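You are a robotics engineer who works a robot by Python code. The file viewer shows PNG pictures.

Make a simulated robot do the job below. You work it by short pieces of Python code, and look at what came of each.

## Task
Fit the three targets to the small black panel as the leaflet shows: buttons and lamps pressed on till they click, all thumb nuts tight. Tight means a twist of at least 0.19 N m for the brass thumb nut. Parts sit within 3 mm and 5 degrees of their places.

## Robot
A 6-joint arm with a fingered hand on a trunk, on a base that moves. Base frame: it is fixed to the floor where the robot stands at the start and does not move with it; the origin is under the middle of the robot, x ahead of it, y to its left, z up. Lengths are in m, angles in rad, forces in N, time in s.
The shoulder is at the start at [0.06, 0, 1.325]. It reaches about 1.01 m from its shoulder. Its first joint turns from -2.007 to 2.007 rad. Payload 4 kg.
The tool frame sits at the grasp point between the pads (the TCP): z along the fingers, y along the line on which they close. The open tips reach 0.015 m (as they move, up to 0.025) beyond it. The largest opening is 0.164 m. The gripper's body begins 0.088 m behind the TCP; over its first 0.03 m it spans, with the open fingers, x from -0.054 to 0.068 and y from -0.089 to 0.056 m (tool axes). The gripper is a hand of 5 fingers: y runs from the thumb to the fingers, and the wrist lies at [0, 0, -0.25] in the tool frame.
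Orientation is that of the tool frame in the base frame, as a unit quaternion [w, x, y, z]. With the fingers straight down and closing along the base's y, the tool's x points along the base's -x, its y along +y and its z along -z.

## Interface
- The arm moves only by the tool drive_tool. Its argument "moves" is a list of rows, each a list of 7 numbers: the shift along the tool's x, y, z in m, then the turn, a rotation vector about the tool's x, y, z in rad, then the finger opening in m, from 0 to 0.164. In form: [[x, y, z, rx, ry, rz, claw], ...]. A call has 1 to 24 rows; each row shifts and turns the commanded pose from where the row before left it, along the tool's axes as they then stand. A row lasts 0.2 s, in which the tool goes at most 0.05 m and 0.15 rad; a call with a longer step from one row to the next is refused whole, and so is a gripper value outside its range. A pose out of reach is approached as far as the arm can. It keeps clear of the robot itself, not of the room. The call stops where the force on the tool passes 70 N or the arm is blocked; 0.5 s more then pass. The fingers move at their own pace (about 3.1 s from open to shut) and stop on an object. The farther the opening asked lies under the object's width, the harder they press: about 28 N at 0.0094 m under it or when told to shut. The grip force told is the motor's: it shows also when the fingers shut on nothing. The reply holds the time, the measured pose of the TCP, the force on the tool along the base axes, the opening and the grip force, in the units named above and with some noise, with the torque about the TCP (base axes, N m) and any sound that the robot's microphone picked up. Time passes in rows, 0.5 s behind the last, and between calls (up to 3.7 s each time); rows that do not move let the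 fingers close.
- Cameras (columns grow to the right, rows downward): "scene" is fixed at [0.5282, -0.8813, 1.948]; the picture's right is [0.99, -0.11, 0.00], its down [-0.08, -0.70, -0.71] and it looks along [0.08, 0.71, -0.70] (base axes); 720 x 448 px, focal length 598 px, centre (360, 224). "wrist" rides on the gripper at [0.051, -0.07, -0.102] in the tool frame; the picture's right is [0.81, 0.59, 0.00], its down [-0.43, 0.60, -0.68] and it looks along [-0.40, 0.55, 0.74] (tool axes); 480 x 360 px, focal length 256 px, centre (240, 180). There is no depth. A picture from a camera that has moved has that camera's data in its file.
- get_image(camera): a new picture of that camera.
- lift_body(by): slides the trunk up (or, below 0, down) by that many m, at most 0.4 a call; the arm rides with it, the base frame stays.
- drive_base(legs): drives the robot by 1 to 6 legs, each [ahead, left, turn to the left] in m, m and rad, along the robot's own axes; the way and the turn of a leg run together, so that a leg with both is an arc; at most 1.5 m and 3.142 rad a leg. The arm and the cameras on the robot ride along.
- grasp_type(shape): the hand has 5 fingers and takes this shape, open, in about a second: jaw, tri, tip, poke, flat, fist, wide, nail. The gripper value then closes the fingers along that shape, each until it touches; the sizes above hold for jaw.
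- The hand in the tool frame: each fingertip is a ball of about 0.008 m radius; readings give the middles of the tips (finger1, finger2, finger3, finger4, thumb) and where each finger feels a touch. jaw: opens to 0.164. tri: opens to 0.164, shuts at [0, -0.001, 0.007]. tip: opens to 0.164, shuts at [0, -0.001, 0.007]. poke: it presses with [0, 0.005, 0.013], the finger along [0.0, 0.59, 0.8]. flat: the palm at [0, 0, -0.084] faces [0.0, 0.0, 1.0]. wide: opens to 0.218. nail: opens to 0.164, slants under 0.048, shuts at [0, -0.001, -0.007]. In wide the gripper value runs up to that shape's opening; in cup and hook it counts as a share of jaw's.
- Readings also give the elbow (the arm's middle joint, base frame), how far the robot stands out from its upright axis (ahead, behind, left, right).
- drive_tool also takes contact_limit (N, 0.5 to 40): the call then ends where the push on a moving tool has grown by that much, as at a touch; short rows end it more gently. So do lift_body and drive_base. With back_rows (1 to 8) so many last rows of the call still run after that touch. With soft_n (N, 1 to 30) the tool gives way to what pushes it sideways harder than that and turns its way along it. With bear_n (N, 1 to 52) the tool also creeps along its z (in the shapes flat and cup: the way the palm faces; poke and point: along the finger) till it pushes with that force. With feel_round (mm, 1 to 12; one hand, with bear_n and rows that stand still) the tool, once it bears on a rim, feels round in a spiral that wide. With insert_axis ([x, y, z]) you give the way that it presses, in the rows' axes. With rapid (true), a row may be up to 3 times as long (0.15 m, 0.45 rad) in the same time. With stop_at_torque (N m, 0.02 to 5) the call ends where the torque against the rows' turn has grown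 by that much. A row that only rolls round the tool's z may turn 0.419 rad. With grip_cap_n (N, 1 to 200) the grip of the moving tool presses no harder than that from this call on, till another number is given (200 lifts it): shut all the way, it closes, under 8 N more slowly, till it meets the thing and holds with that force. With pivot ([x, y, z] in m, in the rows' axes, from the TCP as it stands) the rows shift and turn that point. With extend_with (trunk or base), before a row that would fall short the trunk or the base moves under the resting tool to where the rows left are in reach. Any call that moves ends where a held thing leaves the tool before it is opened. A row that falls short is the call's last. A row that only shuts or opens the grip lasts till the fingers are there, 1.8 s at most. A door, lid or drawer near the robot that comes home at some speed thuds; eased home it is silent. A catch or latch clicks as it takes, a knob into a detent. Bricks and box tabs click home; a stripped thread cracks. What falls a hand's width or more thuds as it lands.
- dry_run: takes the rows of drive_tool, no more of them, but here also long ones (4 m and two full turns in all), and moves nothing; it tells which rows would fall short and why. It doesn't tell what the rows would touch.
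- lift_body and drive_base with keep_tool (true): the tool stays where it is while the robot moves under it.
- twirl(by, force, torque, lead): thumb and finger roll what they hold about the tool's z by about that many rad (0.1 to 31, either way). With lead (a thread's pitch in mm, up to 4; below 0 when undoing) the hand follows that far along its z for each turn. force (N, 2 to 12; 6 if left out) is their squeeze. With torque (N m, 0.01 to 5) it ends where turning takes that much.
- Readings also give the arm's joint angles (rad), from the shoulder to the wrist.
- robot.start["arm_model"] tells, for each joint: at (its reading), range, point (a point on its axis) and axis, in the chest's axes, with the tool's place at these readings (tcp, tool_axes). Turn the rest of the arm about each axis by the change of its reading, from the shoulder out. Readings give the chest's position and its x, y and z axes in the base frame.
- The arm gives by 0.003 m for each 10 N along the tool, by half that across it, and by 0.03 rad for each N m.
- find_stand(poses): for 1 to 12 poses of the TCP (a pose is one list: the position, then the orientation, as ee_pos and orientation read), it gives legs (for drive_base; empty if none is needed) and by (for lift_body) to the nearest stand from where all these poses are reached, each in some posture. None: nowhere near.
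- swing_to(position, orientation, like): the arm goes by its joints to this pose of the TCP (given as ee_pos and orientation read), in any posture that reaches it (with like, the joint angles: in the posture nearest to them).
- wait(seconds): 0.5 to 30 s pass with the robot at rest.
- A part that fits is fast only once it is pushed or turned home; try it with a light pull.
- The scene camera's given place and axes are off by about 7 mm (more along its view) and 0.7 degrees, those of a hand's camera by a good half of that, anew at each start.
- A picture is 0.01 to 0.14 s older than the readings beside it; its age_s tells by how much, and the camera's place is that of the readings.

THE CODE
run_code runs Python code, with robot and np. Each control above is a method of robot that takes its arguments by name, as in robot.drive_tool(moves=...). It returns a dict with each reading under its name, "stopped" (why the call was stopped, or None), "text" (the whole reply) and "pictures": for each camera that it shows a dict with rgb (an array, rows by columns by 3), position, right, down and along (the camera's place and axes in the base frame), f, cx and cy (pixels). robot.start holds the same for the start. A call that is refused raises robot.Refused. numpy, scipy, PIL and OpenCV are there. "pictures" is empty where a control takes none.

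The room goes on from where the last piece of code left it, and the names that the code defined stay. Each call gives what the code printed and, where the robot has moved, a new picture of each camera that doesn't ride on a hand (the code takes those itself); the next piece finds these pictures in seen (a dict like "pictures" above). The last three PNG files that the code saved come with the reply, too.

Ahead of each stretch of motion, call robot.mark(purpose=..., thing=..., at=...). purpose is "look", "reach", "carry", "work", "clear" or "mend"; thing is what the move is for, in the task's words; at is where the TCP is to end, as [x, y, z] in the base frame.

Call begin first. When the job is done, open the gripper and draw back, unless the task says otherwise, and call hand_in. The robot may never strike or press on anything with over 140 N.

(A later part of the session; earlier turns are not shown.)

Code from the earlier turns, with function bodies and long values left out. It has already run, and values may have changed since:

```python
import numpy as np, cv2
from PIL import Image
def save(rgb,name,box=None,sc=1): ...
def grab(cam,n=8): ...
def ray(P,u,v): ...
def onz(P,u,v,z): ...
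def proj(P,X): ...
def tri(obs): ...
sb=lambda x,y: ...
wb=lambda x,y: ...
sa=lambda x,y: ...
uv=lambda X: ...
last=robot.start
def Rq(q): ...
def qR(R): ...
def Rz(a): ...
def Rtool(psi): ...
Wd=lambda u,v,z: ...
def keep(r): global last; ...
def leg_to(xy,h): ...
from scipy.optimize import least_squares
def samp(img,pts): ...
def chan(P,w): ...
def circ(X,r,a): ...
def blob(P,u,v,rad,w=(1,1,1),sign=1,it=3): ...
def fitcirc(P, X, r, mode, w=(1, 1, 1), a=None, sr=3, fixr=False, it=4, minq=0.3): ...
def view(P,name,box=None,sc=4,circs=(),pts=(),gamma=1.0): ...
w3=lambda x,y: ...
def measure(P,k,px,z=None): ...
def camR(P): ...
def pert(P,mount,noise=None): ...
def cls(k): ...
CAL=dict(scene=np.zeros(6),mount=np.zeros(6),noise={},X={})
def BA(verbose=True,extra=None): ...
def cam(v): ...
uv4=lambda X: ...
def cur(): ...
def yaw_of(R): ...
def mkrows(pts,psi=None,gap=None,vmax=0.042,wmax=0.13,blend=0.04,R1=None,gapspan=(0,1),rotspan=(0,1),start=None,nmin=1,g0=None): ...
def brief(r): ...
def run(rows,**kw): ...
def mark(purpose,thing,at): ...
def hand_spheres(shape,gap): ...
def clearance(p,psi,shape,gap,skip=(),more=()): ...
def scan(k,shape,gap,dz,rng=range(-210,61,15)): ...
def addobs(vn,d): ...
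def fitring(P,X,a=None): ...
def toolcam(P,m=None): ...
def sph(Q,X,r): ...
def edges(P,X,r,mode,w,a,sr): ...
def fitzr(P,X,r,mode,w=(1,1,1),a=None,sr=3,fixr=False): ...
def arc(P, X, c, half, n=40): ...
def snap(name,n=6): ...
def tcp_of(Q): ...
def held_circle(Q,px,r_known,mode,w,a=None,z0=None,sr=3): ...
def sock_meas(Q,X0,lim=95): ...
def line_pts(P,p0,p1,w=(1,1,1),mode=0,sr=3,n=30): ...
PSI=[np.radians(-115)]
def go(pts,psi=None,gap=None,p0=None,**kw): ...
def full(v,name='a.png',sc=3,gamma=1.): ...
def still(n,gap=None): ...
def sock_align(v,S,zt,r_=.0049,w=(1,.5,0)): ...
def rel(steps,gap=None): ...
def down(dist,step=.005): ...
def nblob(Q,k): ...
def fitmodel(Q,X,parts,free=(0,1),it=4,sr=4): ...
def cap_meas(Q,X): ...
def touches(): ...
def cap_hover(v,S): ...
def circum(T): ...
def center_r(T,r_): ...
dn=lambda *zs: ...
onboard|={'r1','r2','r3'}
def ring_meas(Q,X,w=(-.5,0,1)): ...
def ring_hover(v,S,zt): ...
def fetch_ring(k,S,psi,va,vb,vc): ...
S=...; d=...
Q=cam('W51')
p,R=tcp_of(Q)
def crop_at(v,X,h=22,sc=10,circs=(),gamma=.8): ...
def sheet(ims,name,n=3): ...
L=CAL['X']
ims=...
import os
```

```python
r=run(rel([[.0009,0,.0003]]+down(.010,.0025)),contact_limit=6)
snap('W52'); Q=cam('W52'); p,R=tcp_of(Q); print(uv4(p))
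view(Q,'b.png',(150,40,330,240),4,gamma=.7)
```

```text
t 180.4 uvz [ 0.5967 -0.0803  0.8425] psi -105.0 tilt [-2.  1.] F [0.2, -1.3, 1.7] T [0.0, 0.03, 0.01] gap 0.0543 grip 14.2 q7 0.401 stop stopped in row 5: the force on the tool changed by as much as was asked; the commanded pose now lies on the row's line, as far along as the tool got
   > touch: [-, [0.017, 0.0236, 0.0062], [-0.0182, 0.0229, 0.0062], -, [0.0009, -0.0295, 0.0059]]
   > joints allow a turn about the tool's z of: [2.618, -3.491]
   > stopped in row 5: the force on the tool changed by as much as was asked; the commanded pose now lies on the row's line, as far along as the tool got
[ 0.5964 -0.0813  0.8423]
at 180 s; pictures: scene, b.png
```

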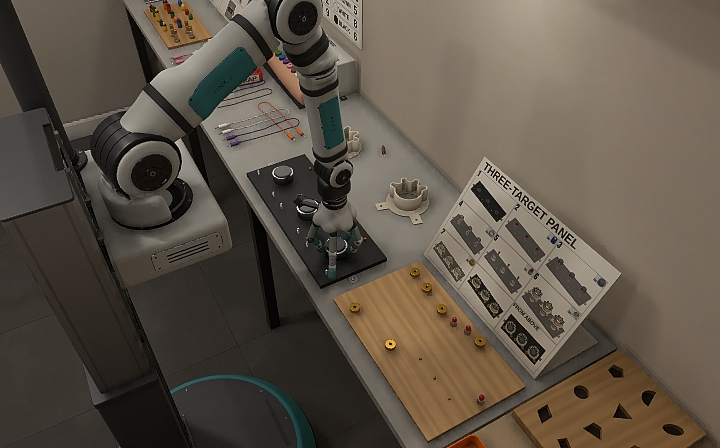

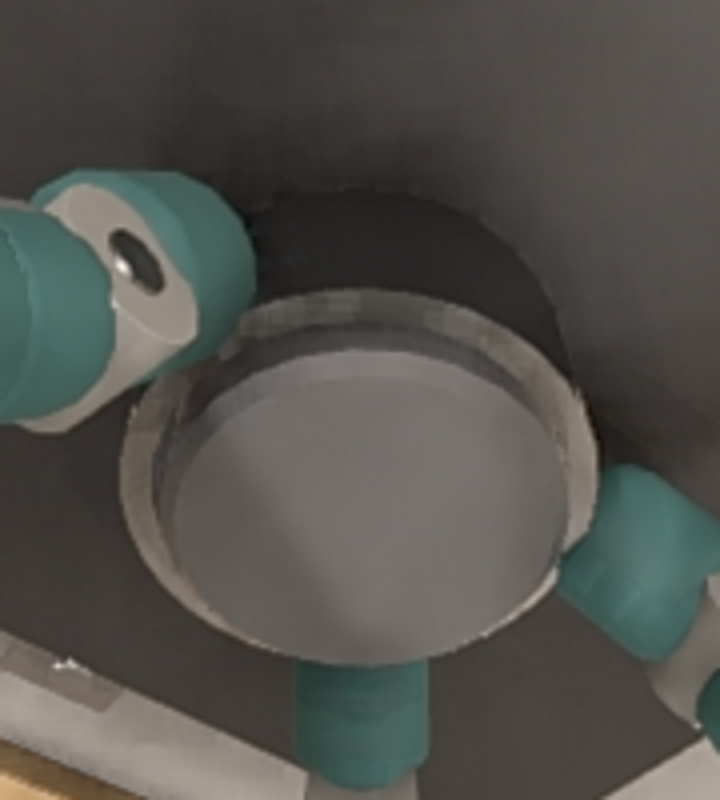

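```python
for k,vs in dict(pC=['W7','W8','W9','W10','W21','W22','W23'],pB=['W13','W14','W28','W29','W31','W33'],pA=['W17','W18']).items():
    for v in vs:
        Q=cam(v); X0=CAL['X'][k]+Wd(.001,0,.003)
        u_,v_=blob(Q,*proj(Q,X0),5,w=(1,1,0)); X1=onz(Q,u_,v_,.8275)
        o=fitcirc(Q,X1,.003,1,w=(1,1,0),sr=2); 
        print(k,v,uv4(o['X']),round(o['r'],4),round(o['rms'],2),end=' | ')
        bt=fitzr(Q,np.r_[o['X'][:2],.8178],.0033,-1,(1,1,2),arc(Q,X1,0,60),sr=2,fixr=True); print(round(bt[0][2],4))
def lamp_fit(Q,X):
    # dome outline (far half) as a ball of 6 mm radius
    im=chan(Q,(1,-1.2,0)); c=np.array(blob(Q,*proj(Q,X),.009*Q['f']/np.linalg.norm(X-Q['position']),w=(1,-1.2,0))); return c
for k,vs in dict(l1=['W3','W4','W44','W48'],l3=['W15','W25','W35','W48']).items():
    obs=[(cam(v),*lamp_fit(cam(v),CAL['X'][k])) for v in vs]; X,e=tri(obs); print(k,uv4(X),e)
for v,k in(('W48','l1'),('W25','l3'),('W44','l1')):
    Q=cam(v); X=CAL['X'][k]
    bt=fitcirc(Q,np.r_[X[:2],.8155],.008,-1,a=arc(Q,X,0,75),sr=3); print(v,k,'base',uv4(bt['X']),bt['r'],bt['rms'])
    tp=fitzr(Q,np.r_[bt['X'][:2],.831],.008,1,(-.5,0,1),arc(Q,X,0,80),sr=3,fixr=True); print('   top',tp)
for k in('l1','l2','l3'):
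    scan(k,'tri',.026,-0.002,range(-165,-14,15))
```

```text
pC W7 [0.6813 0.249  0.8275] 0.0031 0.1 | 0.8185
pC W8 [0.6821 0.2486 0.8275] 0.0031 0.11 | 0.8185
pC W9 [0.6815 0.2494 0.8275] 0.0032 0.12 | 0.8185
pC W10 [0.6813 0.2492 0.8275] 0.0031 0.19 | 0.8186
pC W21 [0.681  0.2486 0.8275] 0.0033 0.12 | 0.8161
pC W22 [0.6865 0.2469 0.8275] 0.0038 0.21 | 0.8147
pC W23 [0.6883 0.2461 0.8275] 0.0032 0.2 | 0.8196
pB W13 [0.6819 0.0837 0.8275] 0.0032 0.11 | 0.8185
pB W14 [0.6909 0.0848 0.8275] 0.0051 0.22 | 0.8166
pB W28 [0.693  0.0821 0.8275] 0.0073 0.19 | 0.8196
pB W29 [0.688  0.082  0.8275] 0.0017 0.26 | 0.819
pB W31 [0.6867 0.0834 0.8275] 0.0014 0.18 | 0.8142
pB W33 [0.6919 0.0825 0.8275] 0.0031 0.22 | 0.82
pA W17 [ 0.685  -0.0833  0.8275] 0.0059 0.31 | 0.8157
pA W18 [ 0.6873 -0.0809  0.8275] 0.0017 0.29 | 0.8182
l1 [ 0.7291 -0.4085  0.8351] [array([0.5, 0.4]), array([-0.2,  0.4]), array([-0. , -0.3]), array([-1.1, -0.2])]
l3 [ 0.6638 -0.5962  0.8339] [array([ 0. , -0.4]), array([ 1.1, -0.1]), array([0.4, 1.7]), array([-0.3, -0.5])]
W48 l1 base [ 0.7298 -0.4092  0.8155] 0.007981043237754214 0.10265027827989073
   top (array([ 0.83173985, -0.09069313,  0.82987792]), 0.008, 0.3038419631511028)
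W25 l3 base [ 0.6636 -0.597   0.8155] 0.00789684543094947 0.0926287851143438
   top (array([ 0.84440749, -0.2893445 ,  0.8293371 ]), 0.008, 0.1945810594790377)
W44 l1 base [ 0.7294 -0.4091  0.8155] 0.007858598818608922 0.09636774369180984
   top (array([ 0.83137539, -0.09073074,  0.82937936]), 0.008, 0.10111362673728758)
l1 -165 [(0.0001, 'n5'), (-0.022, 'leaflet')]
l1 -150 [(0.0024, 'l2'), (-0.0047, 'leaflet')]
l1 -135 [(-0.0033, 'l2'), (0.0171, 'leaflet')]
l1 -120 [(-0.0054, 'l2'), (0.007, 'n4')]
l1 -105 [(-0.0032, 'l2'), (0.0034, 'n4')]
l1 -90 [(0.0027, 'l2'), (0.0191, 'n4')]
l1 -75 [(0.0092, 'n5'), (0.0303, 'n6')]
l1 -60 [(0.0041, 'n5'), (0.0217, 'n6')]
l1 -45 [(0.0006, 'n5'), (0.0171, 'leaflet')]
l1 -30 [(-0.0004, 'n5'), (-0.0047, 'leaflet')]
l1 -15 [(0.0009, 'n5'), (-0.022, 'leaflet')]
l2 -165 [(-0.0047, 'l1'), (-0.035, 'leaflet')]
l2 -150 [(-0.0051, 'l1'), (-0.0177, 'leaflet')]
l2 -135 [(-0.0024, 'n6'), (0.0042, 'leaflet')]
l2 -120 [(-0.0005, 'n6'), (0.0306, 'n4')]
l2 -105 [(0.0035, 'n6'), (0.0139, 'n4')]
l2 -90 [(0.0086, 'n6'), (0.0204, 'n5')]
l2 -75 [(0.0141, 'n6'), (0.0305, 'n5')]
l2 -60 [(0.0106, 'l1'), (0.0479, 'n5')]
l2 -45 [(0.0037, 'l1'), (0.0042, 'leaflet')]
l2 -30 [(-0.0024, 'l1'), (-0.0177, 'leaflet')]
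l2 -15 [(-0.0054, 'l1'), (-0.035, 'leaflet')]
l3 -165 [(0.1042, 'n6'), (0.0322, 'n6')]
l3 -150 [(0.112, 'n6'), (0.0106, 'n6')]
l3 -135 [(0.1098, 'n6'), (0.015, 'n6')]
l3 -120 [(0.094, 'leaflet'), (0.0404, 'n6')]
l3 -105 [(0.095, 'n6'), (0.0702, 'n6')]
l3 -90 [(0.0888, 'n6'), (0.0887, 'n2')]
l3 -75 [(0.0862, 'n6'), (0.0894, 'n2')]
l3 -60 [(0.0876, 'n6'), (0.1049, 'n2')]
l3 -45 [(0.0927, 'n6'), (0.0739, 'leaflet')]
l3 -30 [(0.0935, 'n6'), (0.052, 'leaflet')]
l3 -15 [(0.0879, 'n6'), (0.0348, 'leaflet')]
at 180 s; pictures: none, as the robot has not moved
```

```python
PIN={'A':Wd(.6816,-.0816,.8275),'B':Wd(.6816,.0836,.8275),'C':Wd(.6814,.2488,.8275)}
LAMP={'l1':Wd(.7296,-.4091,.8155),'l2':Wd(.7446,-.4432,.8155),'l3':Wd(.6636,-.597,.8155)}
mark('clear','ring',cur()[0]+[0,0,.02]); run(still(1,.074)); p=cur()[0]; X=LAMP['l1']
mark('reach','lamp',X+[0,0,.016])
go([p+[0,0,.06],X+[0,0,.082],X+[0,0,.065]],psi=-77,gap=.026,p0=p,blend=.03,gapspan=(.3,.7),tail=[[0,0,.006,0,0,0,.026],[0,0,.004,0,0,0,.026]])
snap('W53'); Q=cam('W53'); p,R=tcp_of(Q); print(last['fingertips'])
def lamp_meas(Q,X):
    bt=fitcirc(Q,X,.008,-1,a=arc(Q,X,0,75),sr=4,fixr=True); print('lamp base',uv4(bt['X']),round(bt['rms'],2)); return bt['X']
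Xl=lamp_meas(Q,X); X2=lamp_meas(Q,LAMP['l2']); print(uv4(p))
view(Q,'a.png',(120,40,360,260),5,circs=[(Xl,.008),(Xl+[0,0,.014],.008),(X2,.008)])
```

```text
t 182.2 uvz [ 0.598  -0.0805  0.8411] psi -105.0 tilt [-2.  1.] F [-0.5, 0.6, -0.2] T [0.01, 0.02, 0.03] gap 0.0749 grip 0.0 q7 0.405 stop None
   > mean force: [0.0, -0.21, 0.45]
   > joints allow a turn about the tool's z of: [2.618, -3.491]
t 186.3 uvz [ 0.7282 -0.4101  0.8685] psi -77.3 tilt [-5.  7.] F [-0.5, -0.9, 0.3] T [-0.01, -0.02, -0.01] gap 0.0261 grip 0.1 q7 -0.693 stop None
   > joints allow a turn about the tool's z of: [3.665, -2.269]
[[0.113, -0.0363, -0.0112], [0.013, 0.0168, 0.0075], [-0.0121, 0.0159, 0.0073], [-0.1123, -0.037, -0.0113], [0.0001, -0.021, 0.0051]]
lamp base [ 0.7296 -0.41    0.8155] 0.1
lamp base [ 0.7472 -0.4455  0.8155] 0.46
[ 0.7277 -0.4107  0.8694]
at 186 s; pictures: scene, a.png
```

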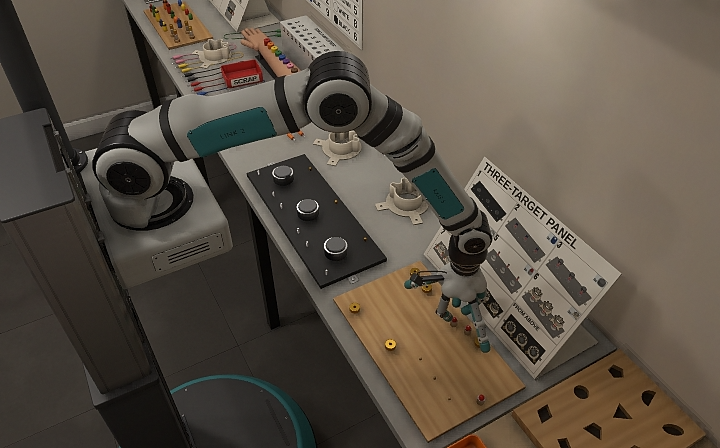

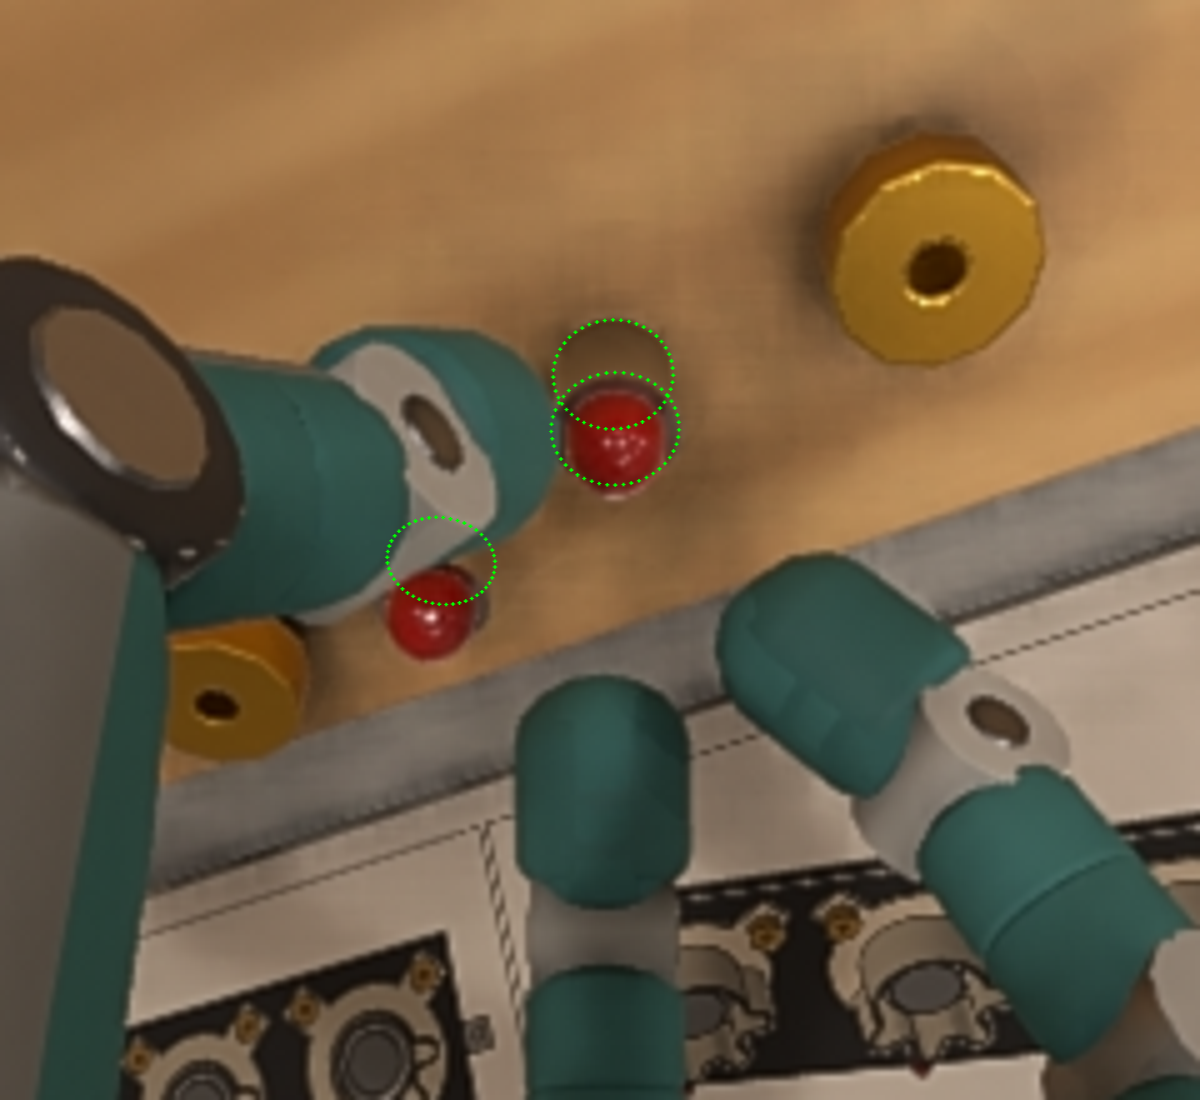

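```python
tgt=np.r_[Xl[:2],.8318]
go([tgt+[0,0,.02],tgt],p0=p,vmax=.016,tail=still(3,.004),grip_cap_n=18)
snap('W54'); Q=cam('W54'); p,R=tcp_of(Q); print(uv4(p),last['fingertips'])
view(Q,'a.png',(190,90,290,190),10,circs=[(np.r_[Xl[:2],.8155],.008),(np.r_[Xl[:2],.8295],.008)])
```

```text
t 189.3 uvz [ 0.7302 -0.4096  0.8341] psi -77.3 tilt [-5.  7.] F [0.0, -2.1, 1.3] T [-0.04, 0.0, 0.02] gap 0.0135 grip 18.0 q7 -0.689 stop None
   > mean force: [-0.32, -0.72, 1.46]
   > touch: [-, [0.0053, 0.0055, 0.0068], [-0.0042, 0.007, 0.0069], -, [0.0, -0.0087, 0.008]]
   > joints allow a turn about the tool's z of: [3.665, -2.269]
[ 0.7303 -0.4096  0.8343] [[0.0954, -0.0307, 0.0018], [0.0083, 0.0103, 0.006], [-0.0063, 0.0094, 0.0056], [-0.096, -0.0315, 0.0018], [-0.0003, -0.0135, 0.0048]]
at 189 s; pictures: scene, a.png
```

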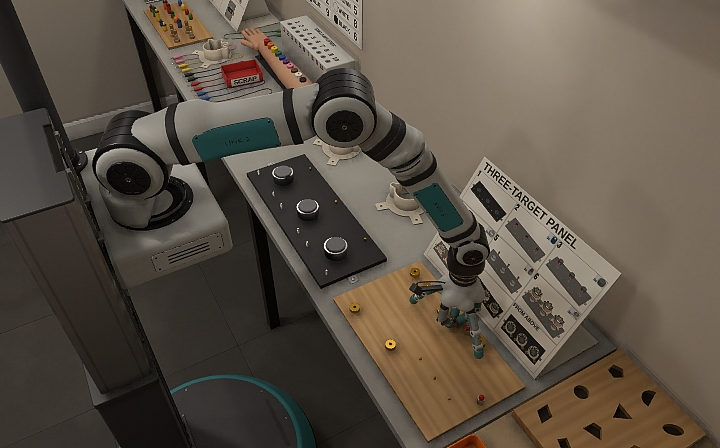

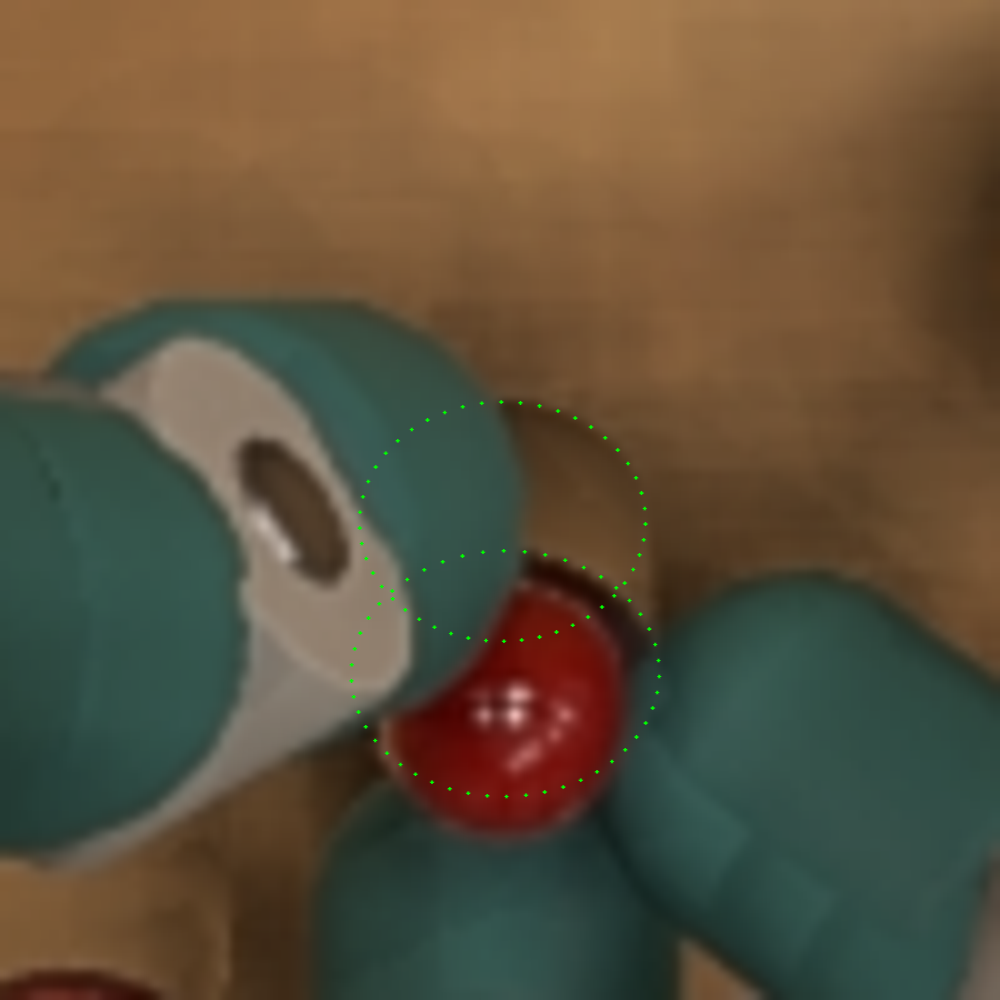

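```python
off=R.T@(np.r_[Xl[:2],.8155]-p); print(off.round(4))
S=PIN['C']; onboard.discard('l1')
mark('carry','lamp',np.r_[S[:2],0.837])
T=np.r_[S[:2],0.882]-Rtool(PSI[0])@[off[0],off[1],0]+Wd(-.0015,0,0)
go([p+[0,0,.075],np.r_[T[:2],0.905],T],p0=p,blend=.035,tail=dn(.006,.005,.003,.002))
snap('W55'); Q=cam('W55'); p,R=tcp_of(Q); print(uv4(p))
view(Q,'a.png',(190,85,290,185),10,circs=[(S,.003),(p+R@off,.008,(255,255,0)),(p+R@off+[0,0,.014],.008,(255,255,0))],gamma=.8)
```

```text
[-0.0003 -0.0008  0.0188]
t 194.9 uvz [0.6807 0.2484 0.8633] psi -76.9 tilt [-3. -1.] F [-0.3, 0.3, -0.7] T [0.0, 0.01, -0.02] gap 0.0136 grip 18.0 q7 0.456 stop None
   > touch: [-, [0.0051, 0.0064, 0.0073], [-0.0045, 0.0062, 0.0074], -, [0.0002, -0.0081, 0.0068]]
   > joints allow a turn about the tool's z of: [2.443, -3.491]
[0.6804 0.2483 0.864 ]
at 195 s; pictures: scene, a.png
```

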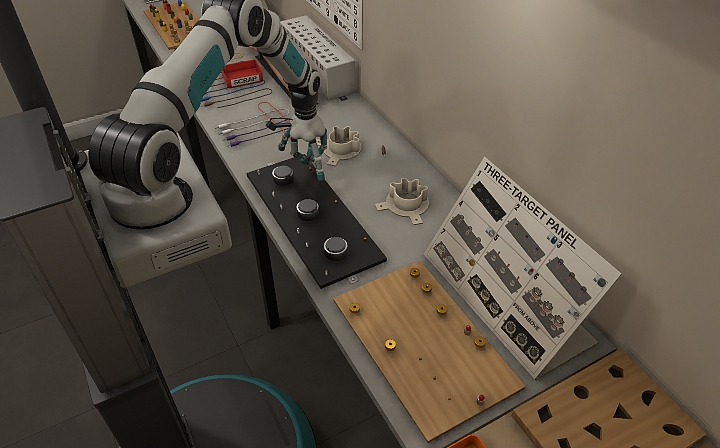

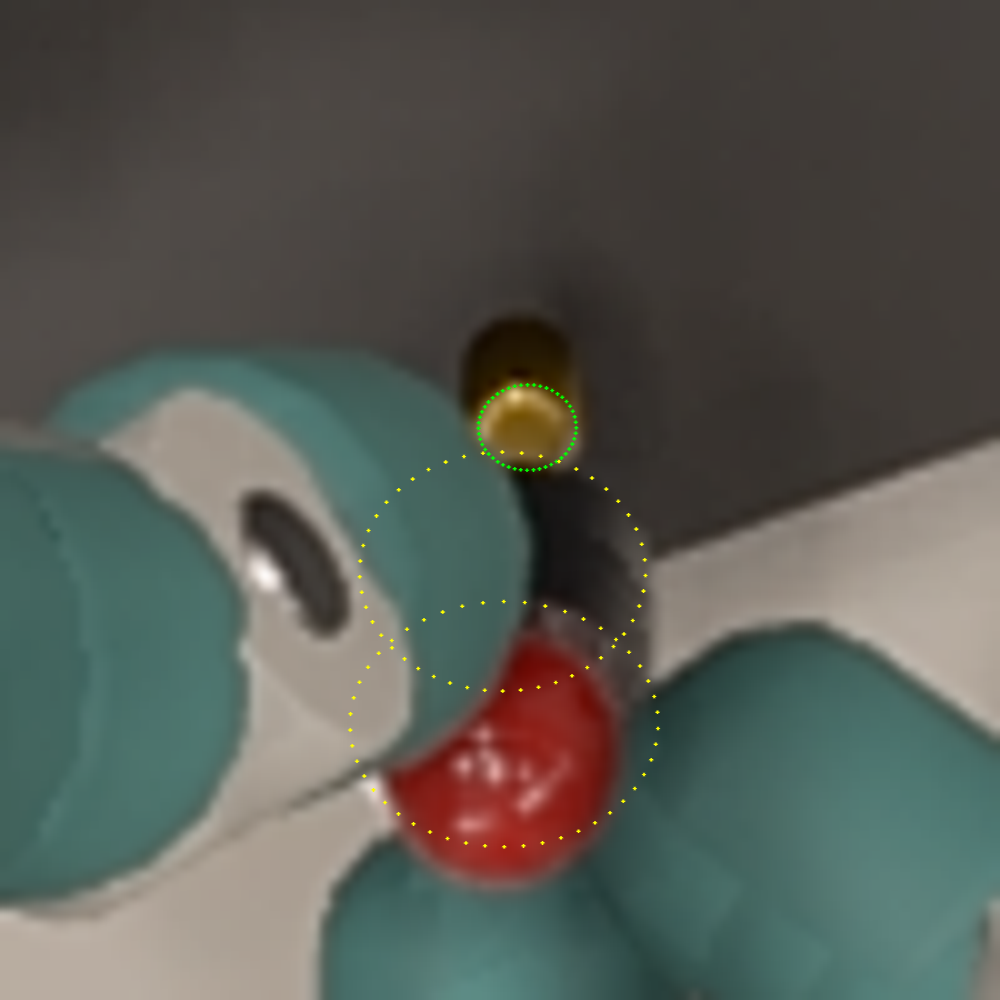

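```python
def pin_hover(v,S,off):
    Q=cam(v); p,R=tcp_of(Q)
    u_,v_=blob(Q,*proj(Q,S),6,w=(1,1,0)); X1=onz(Q,u_,v_,S[2])
    o=fitcirc(Q,X1,.0031,1,w=(1,1,0),sr=2,fixr=True,a=arc(Q,X1,0,110))
    bt=fitcirc(Q,np.r_[o['X'][:2],.8183],.0037,-1,w=(0,0,1),a=arc(Q,X1,0,85),sr=2)
    Xp=(o['X']+bt['X'])/2
    d=Xp-(p+R@off); d[2]=0
    print('pin top',uv4(o['X']),round(o['rms'],2),'base',uv4(bt['X']),round(bt['r'],4),'tcp',uv4(p),'d',uv4(d))
    view(Q,'a.png',(200,95,280,180),8,circs=[(o['X'],.0031),(bt['X'],bt['r']),(p+R@off,.008,(255,255,0)),(p+R@off+[0,0,.014],.008,(255,255,0))],gamma=.8)
    return d,p
off2=off+np.array([-.588,.809,0])*.0003
d,p=pin_hover('W55',S,off2)
mark('work','lamp',np.r_[S[:2],0.837])
r=run(rel([d+[0,0,-.004]]+down(p[2]-.004-.834,.004)),contact_limit=5)
snap('W56'); Q=cam('W56'); p,R=tcp_of(Q); print(uv4(p))
view(Q,'b.png',(190,85,290,185),8,circs=[(np.r_[S[:2],.8183],.0037),(p+R@off,.008,(255,255,0))],gamma=.8)
```

```text
pin top [0.6817 0.2488 0.8275] 0.18 base [0.6821 0.248  0.8183] 0.0035 tcp [0.6804 0.2483 0.864 ] d [0.0019 0.0007 0.    ]
t 197.3 uvz [0.6834 0.2488 0.8388] psi -76.9 tilt [-3. -1.] F [0.1, -1.2, 2.8] T [0.02, -0.05, -0.02] gap 0.0136 grip 18.0 q7 0.456 stop stopped in row 8: the force on the tool changed by as much as was asked; the commanded pose now lies on the row's line, as far along as the tool got
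   > touch: [-, [0.0039, 0.0059, 0.007], [-0.0049, 0.0063, 0.007], -, [0.0004, -0.0079, 0.0068]]
   > joints allow a turn about the tool's z of: [2.443, -3.491]
   > stopped in row 8: the force on the tool changed by as much as was asked; the commanded pose now lies on the row's line, as far along as the tool got
[0.6826 0.2489 0.8387]
at 197 s; pictures: scene, a.png, b.png
```

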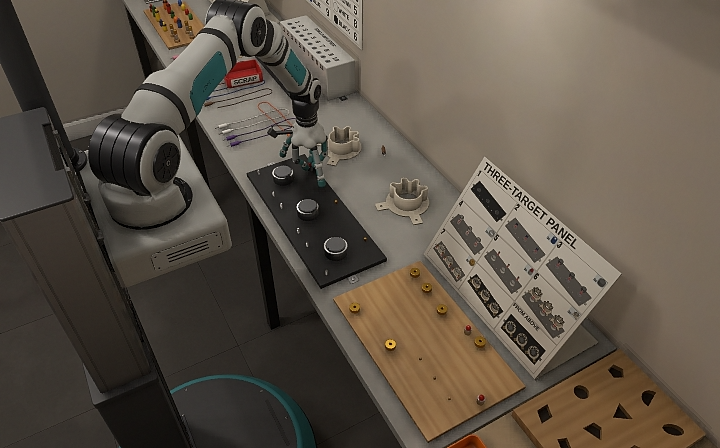

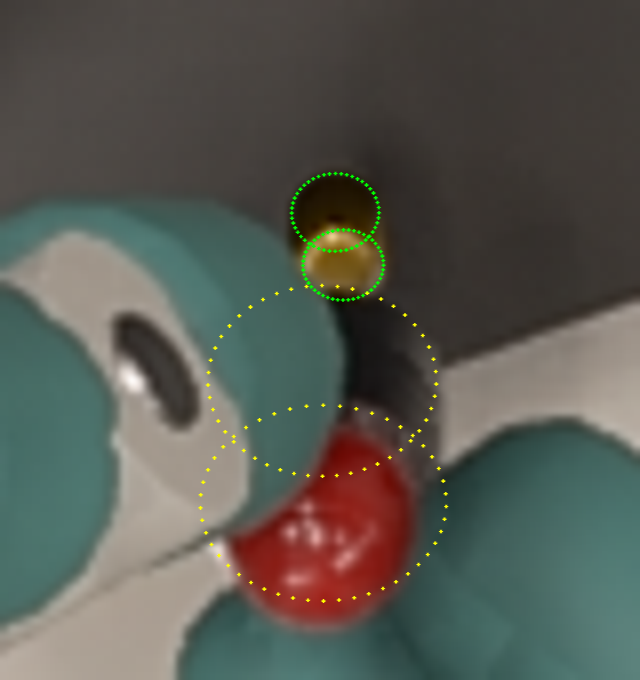

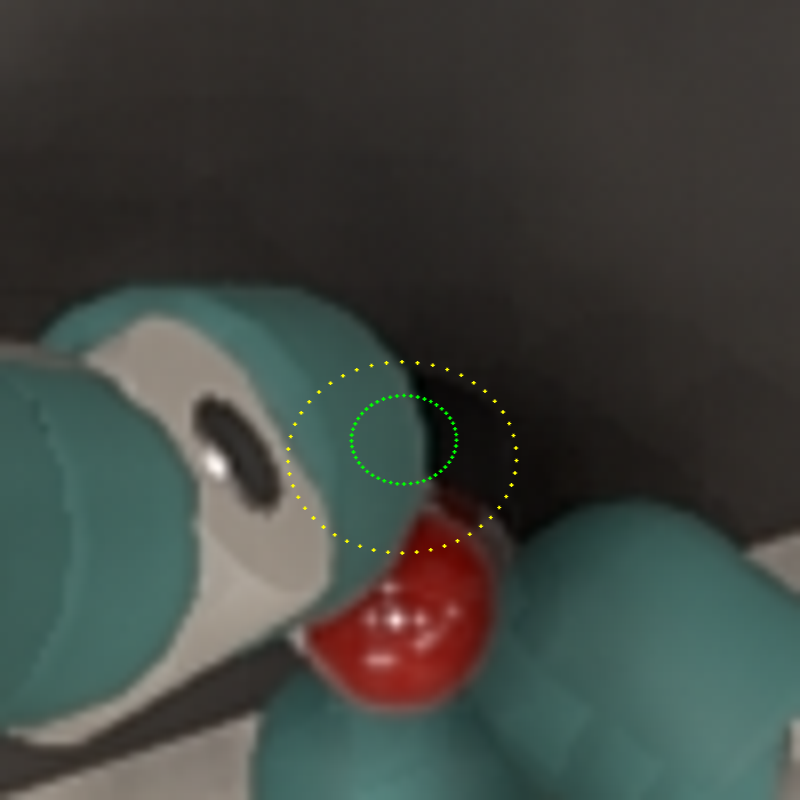

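```python
r=run(rel(down(.007,.0014)),contact_limit=14)
snap('W57'); Q=cam('W57'); p,R=tcp_of(Q); print(uv4(p))
view(Q,'b.png',(190,85,290,185),8,circs=[(np.r_[S[:2],.8183],.0037),(p+R@off,.008,(255,255,0))],gamma=.7)
```

```text
t 198.7 uvz [0.6817 0.2498 0.8367] psi -76.9 tilt [-3. -1.] F [0.0, -5.8, 12.9] T [-0.07, 0.05, 0.04] gap 0.0143 grip 18.4 q7 0.456 stop None
   > touch: [-, [0.0039, 0.0068, 0.0063], [-0.0056, 0.0059, 0.0061], -, [-0.0005, -0.0077, 0.0072]]
   > joints allow a turn about the tool's z of: [2.443, -3.491]
   > heard: snap
[0.6821 0.2497 0.8363]
at 199 s; pictures: scene, b.png
```

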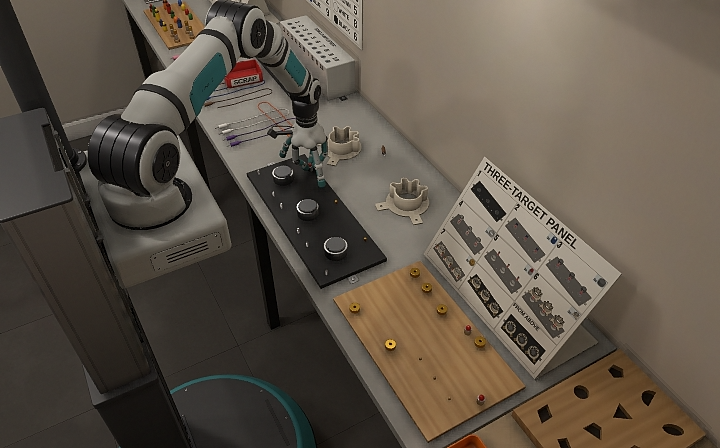

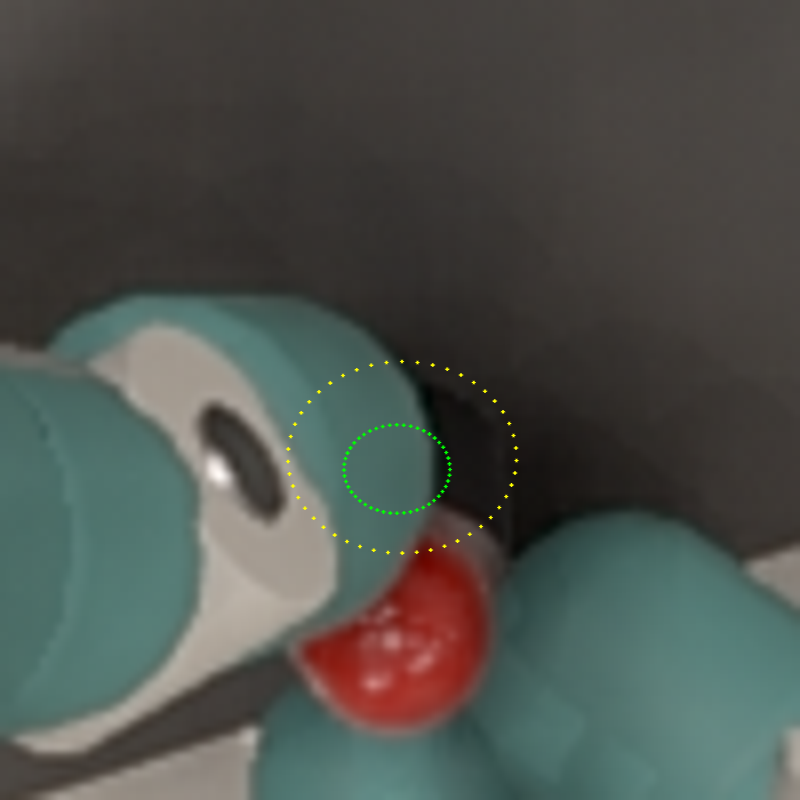

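```python
def pull(dz):
    r=run(rel([[0,0,dz/2],[0,0,dz/2]])+still(2))
    for i in range(2):
        if r['mean force'][2]>-2: r=run(rel([[0,0,.002]])+still(2))
    return r['mean force'][2]<-2
def fetch_lamp(k,S,psi,va,vb,vc):
    global off
    mark('clear','lamp',cur()[0]+[0,0,.02]); run(still(1,.026)); p=cur()[0]; X=LAMP[k]
    mark('reach','lamp',X+[0,0,.017])
    go([p+[0,0,.06],X+[0,0,.082],X+[0,0,.065]],psi=psi,p0=p,blend=.03,tail=dn(.006,.004))
    snap(va); Q=cam(va); p,R=tcp_of(Q); Xl=lamp_meas(Q,X); print(uv4(X),uv4(p)); view(Q,'c.png',(120,40,360,260),3,circs=[(Xl,.008),(Xl+[0,0,.014],.008)])
    assert np.linalg.norm(Xl-X)<.003
    tgt=np.r_[Xl[:2],.8318]
    go([tgt+[0,0,.02],tgt],p0=p,vmax=.016,tail=still(3,.004),grip_cap_n=18)
    assert len(touches())==3 and last['grasp_force']>8
    snap(vb); Q=cam(vb); p,R=tcp_of(Q)
    Xh=fitcirc(Q,np.r_[p[:2],.8155],.008,-1,a=arc(Q,p,-.9,40),sr=3,fixr=True)['X']; off=R.T@(Xh-p); print('in tool',off.round(4),(R.T@(Xl-p)).round(4))
    view(Q,'b.png',(200,95,280,180),8,circs=[(Xh,.008),(Xh+[0,0,.014],.008)])
    onboard.discard(k)
    mark('carry','lamp',np.r_[S[:2],0.837])
    T=np.r_[S[:2],0.883]-Rtool(PSI[0])@[off[0],off[1],0]+Wd(-.001,0,0)
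    go([p+[0,0,.075],np.r_[T[:2],0.905],T],p0=p,blend=.035,tail=dn(.006,.005,.003,.002))
    snap(vc); return pin_hover(vc,S,off)
assert pull(.0085)
S=PIN['B']; d,p=fetch_lamp('l2',S,-77,'W58','W59','W60')
```

```text
t 199.6 uvz [0.6826 0.2496 0.8384] psi -76.9 tilt [-3. -1.] F [2.6, -1.6, -1.8] T [-0.03, -0.06, -0.01] gap 0.0139 grip 18.0 q7 0.457 stop None
   > mean force: [2.95, -1.44, -1.45]
   > touch: [-, [0.0042, 0.0071, 0.008], [-0.0053, 0.0057, 0.0081], -, [0.0, -0.007, 0.007]]
   > joints allow a turn about the tool's z of: [2.443, -3.491]
t 200.4 uvz [0.6821 0.2497 0.8385] psi -76.9 tilt [-3. -1.] F [4.1, -1.3, -3.1] T [0.0, -0.05, 0.02] gap 0.0131 grip 18.2 q7 0.459 stop None
   > mean force: [3.0, -1.87, -2.81]
   > touch: [-, [0.0042, 0.006, 0.0084], [-0.0051, 0.0067, 0.0076], -, [-0.0001, -0.0062, 0.0062]]
   > joints allow a turn about the tool's z of: [2.443, -3.491]
t 202.3 uvz [0.6817 0.2496 0.8388] psi -76.9 tilt [-3. -1.] F [-1.0, 1.0, 0.7] T [0.01, 0.01, 0.0] gap 0.0264 grip 0.0 q7 0.456 stop None
   > mean force: [0.98, -0.25, -0.18]
   > joints allow a turn about the tool's z of: [2.443, -3.491]
t 208.0 uvz [ 0.7438 -0.4441  0.871 ] psi -76.9 tilt [-4.  2.] F [0.1, -0.2, -0.9] T [-0.02, 0.01, 0.0] gap 0.027 grip 0.0 q7 -0.73 stop None
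   > joints allow a turn about the tool's z of: [3.665, -2.269]
lamp base [ 0.7436 -0.4443  0.8155] 0.09
[ 0.7446 -0.4432  0.8155] [ 0.7435 -0.4443  0.8709]
t 211.3 uvz [ 0.7438 -0.4415  0.831 ] psi -76.9 tilt [-4.  2.] F [0.6, 0.3, -1.3] T [0.05, 0.03, 0.0] gap 0.013 grip 12.6 q7 -0.728 stop None
   > mean force: [-0.17, 0.42, 0.06]
   > touch: [-, [0.0034, 0.0059, 0.0059], [-0.0055, 0.0054, 0.0059], -, [0.0004, -0.008, 0.0057]]
   > joints allow a turn about the tool's z of: [3.665, -2.269]
in tool [-0.0006  0.0003  0.0163] [-0.0025 -0.0013  0.0163]
t 216.7 uvz [0.6818 0.0828 0.8694] psi -76.9 tilt [-4.  2.] F [-0.4, -0.2, -0.9] T [0.02, 0.01, 0.03] gap 0.0129 grip 12.6 q7 0.211 stop None
   > touch: [-, [0.0034, 0.0057, 0.0065], [-0.0058, 0.0063, 0.0062], -, [-0.0001, -0.0077, 0.0064]]
   > joints allow a turn about the tool's z of: [2.793, -3.142]
pin top [0.6825 0.0838 0.8275] 0.28 base [0.6826 0.0833 0.8183] 0.0034 tcp [0.6817 0.0823 0.8695] d [0.0004 0.0018 0.    ]
at 217 s; pictures: scene, c.png, b.png, a.png
```

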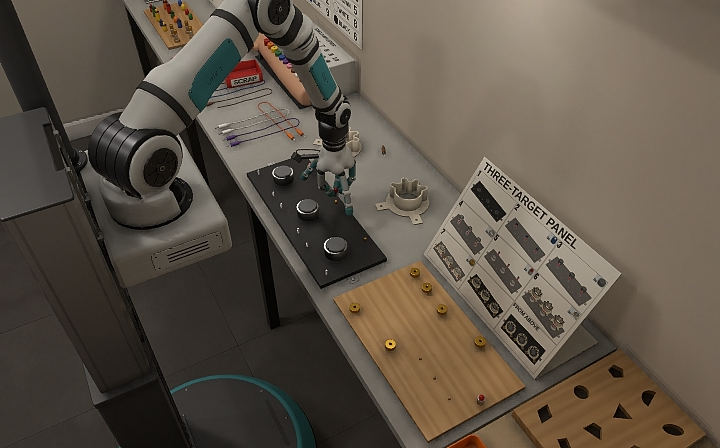

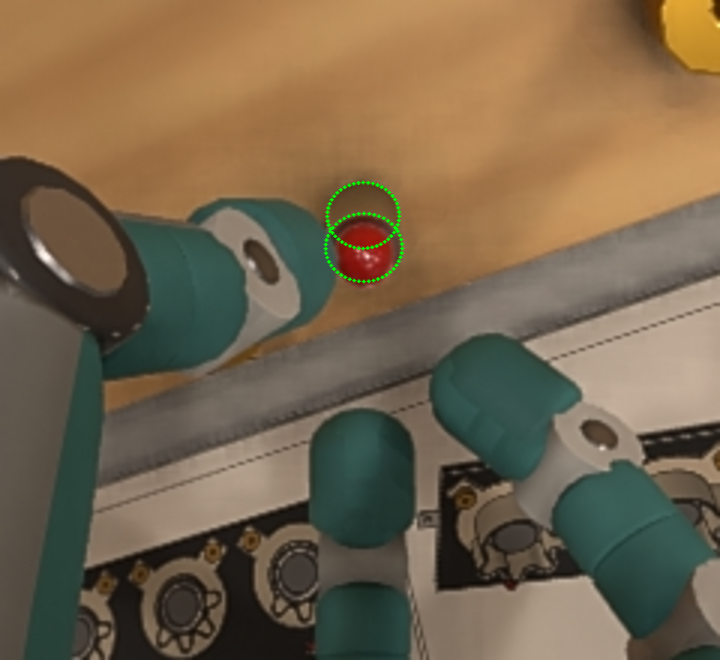

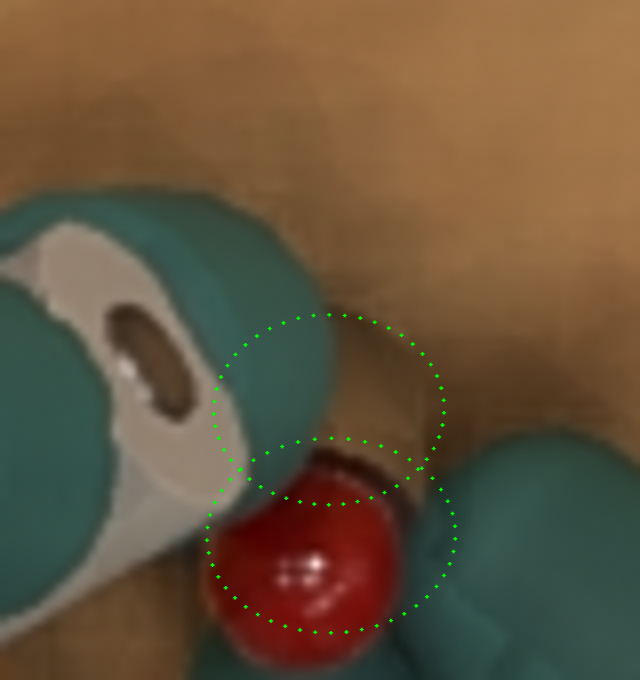

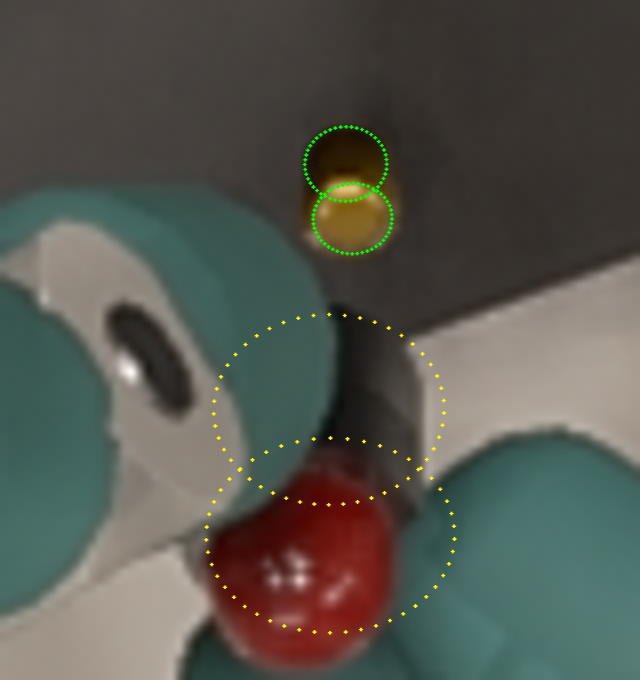

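```python
def sph_edges(Q,X,r,ang,w,sr=3):
    d=X-Q['position']; L=np.linalg.norm(d); d/=L; a=np.cross(Q['down'],d); a/=np.linalg.norm(a); b=np.cross(d,a)
    pts=lambda Y,r_: proj(Q,Y+r_*(np.outer(np.cos(ang),a)+np.outer(np.sin(ang),b)))
    p=pts(X,r); n=p-proj(Q,X); n/=np.linalg.norm(n,axis=1)[:,None]; im=chan(Q,w); s=np.arange(-sr,sr+.01,.1); q=p[:,None]+n[:,None]*s[None,:,None]
    g=samp(im,q-n[:,None]*.6)-samp(im,q+n[:,None]*.6); return p+n*s[g.argmax(1)][:,None],n,pts
def dome_fit(Q,X,r=.006,ang=np.radians(np.linspace(-10,160,40)),fixr=False):
    X=np.array(X,float)
    for k in range(4):
        e,n,pts=sph_edges(Q,X,r,ang,(1,-1,0),4 if k<2 else 1.5)
        o=least_squares(lambda x:((pts(np.r_[x[:2],X[2]],r if fixr else x[2])-e)*n).sum(1),[X[0],X[1],r],loss='cauchy',f_scale=.3,x_scale=1e-3); X[:2]=o.x[:2]; r=r if fixr else o.x[2]
    return X,r
for v,k in(('W53','l1'),('W58','l2')):
    Q=cam(v); B=lamp_meas(Q,LAMP[k])
    for h in(.017,.018,.019):
        X,r_=dome_fit(Q,B+[0,0,h]); print(v,h,uv4(X-B),round(r_,4))
for v,zb in(('W54',.0188),('W55',.0188),('W59',.0163),('W60',.0163)):
    Q=cam(v); p,R=tcp_of(Q); X,r_=dome_fit(Q,p+R@[-.001,0,zb-.018]); o_=R.T@(X-p); print(v,o_.round(4),round(r_,4),'lat',round(o_[:2]@[.809,.588],4),'rad',round(o_[:2]@[-.588,.809],4))
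ims=[view(cam(v),'t.png',(215,120,265,185),12,gamma=.6) for v in('W55','W60')]; sheet(ims,'a.png',2); os.remove('t.png')
```

```text
lamp base [ 0.7296 -0.41    0.8155] 0.1
W53 0.017 [-0.0001  0.0001  0.017 ] 0.006
W53 0.018 [-0.0007  0.0004  0.018 ] 0.0059
W53 0.019 [-0.0013  0.0006  0.019 ] 0.0059
lamp base [ 0.7436 -0.4443  0.8155] 0.09
W58 0.017 [0.0001 0.0001 0.017 ] 0.0058
W58 0.018 [-0.0005  0.0003  0.018 ] 0.0058
W58 0.019 [-0.001   0.0005  0.019 ] 0.0058
W54 [ 0.0001 -0.0014  0.0008] 0.0061 lat -0.0008 rad -0.0012
W55 [-0.0001 -0.0015  0.0008] 0.0059 lat -0.001 rad -0.0011
W59 [-0.0018 -0.0011 -0.0017] 0.006 lat -0.0021 rad 0.0002
W60 [-0.002  -0.0012 -0.0017] 0.006 lat -0.0023 rad 0.0002
at 217 s; pictures: a.png
```

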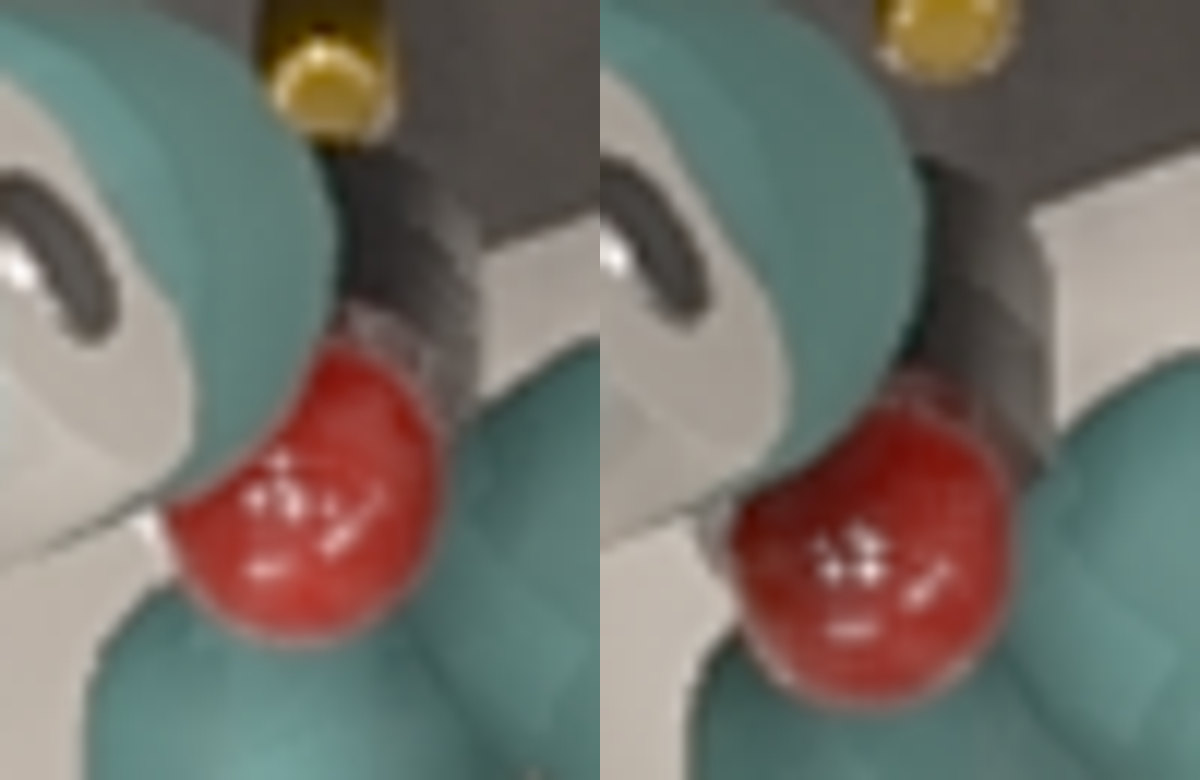

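```python
off=np.array([-.0015,-.0015,.016])
d,p=pin_hover('W60',S,off)
mark('work','lamp',np.r_[S[:2],0.834])
r=run(rel([d*.5+[0,0,-.004],d*.4+[0,0,-.004]]+down(p[2]-.008-.832,.004)),contact_limit=5)
snap('W61'); Q=cam('W61'); p,R=tcp_of(Q); print(uv4(p))
view(Q,'b.png',(190,85,290,185),8,circs=[(np.r_[S[:2],.8183],.0037),(p+R@off,.008,(255,255,0))],gamma=.7)
```

```text
pin top [0.6825 0.0838 0.8275] 0.28 base [0.6826 0.0833 0.8183] 0.0034 tcp [0.6817 0.0823 0.8695] d [0.002  0.0031 0.    ]
t 219.4 uvz [0.6832 0.0855 0.8359] psi -76.9 tilt [-3. -1.] F [0.5, 0.8, 0.8] T [-0.01, 0.01, 0.01] gap 0.013 grip 17.8 q7 0.216 stop stopped in row 10: the force on the tool changed by as much as was asked; the commanded pose now lies on the row's line, as far along as the tool got
   > touch: [-, [0.0039, 0.0063, 0.0058], [-0.0047, 0.006, 0.0066], -, [-0.0004, -0.0082, 0.0058]]
   > joints allow a turn about the tool's z of: [2.793, -3.142]
   > heard: snap
   > stopped in row 10: the force on the tool changed by as much as was asked; the commanded pose now lies on the row's line, as far along as the tool got
[0.6831 0.0851 0.8362]
at 219 s; pictures: scene, a.png, b.png
```

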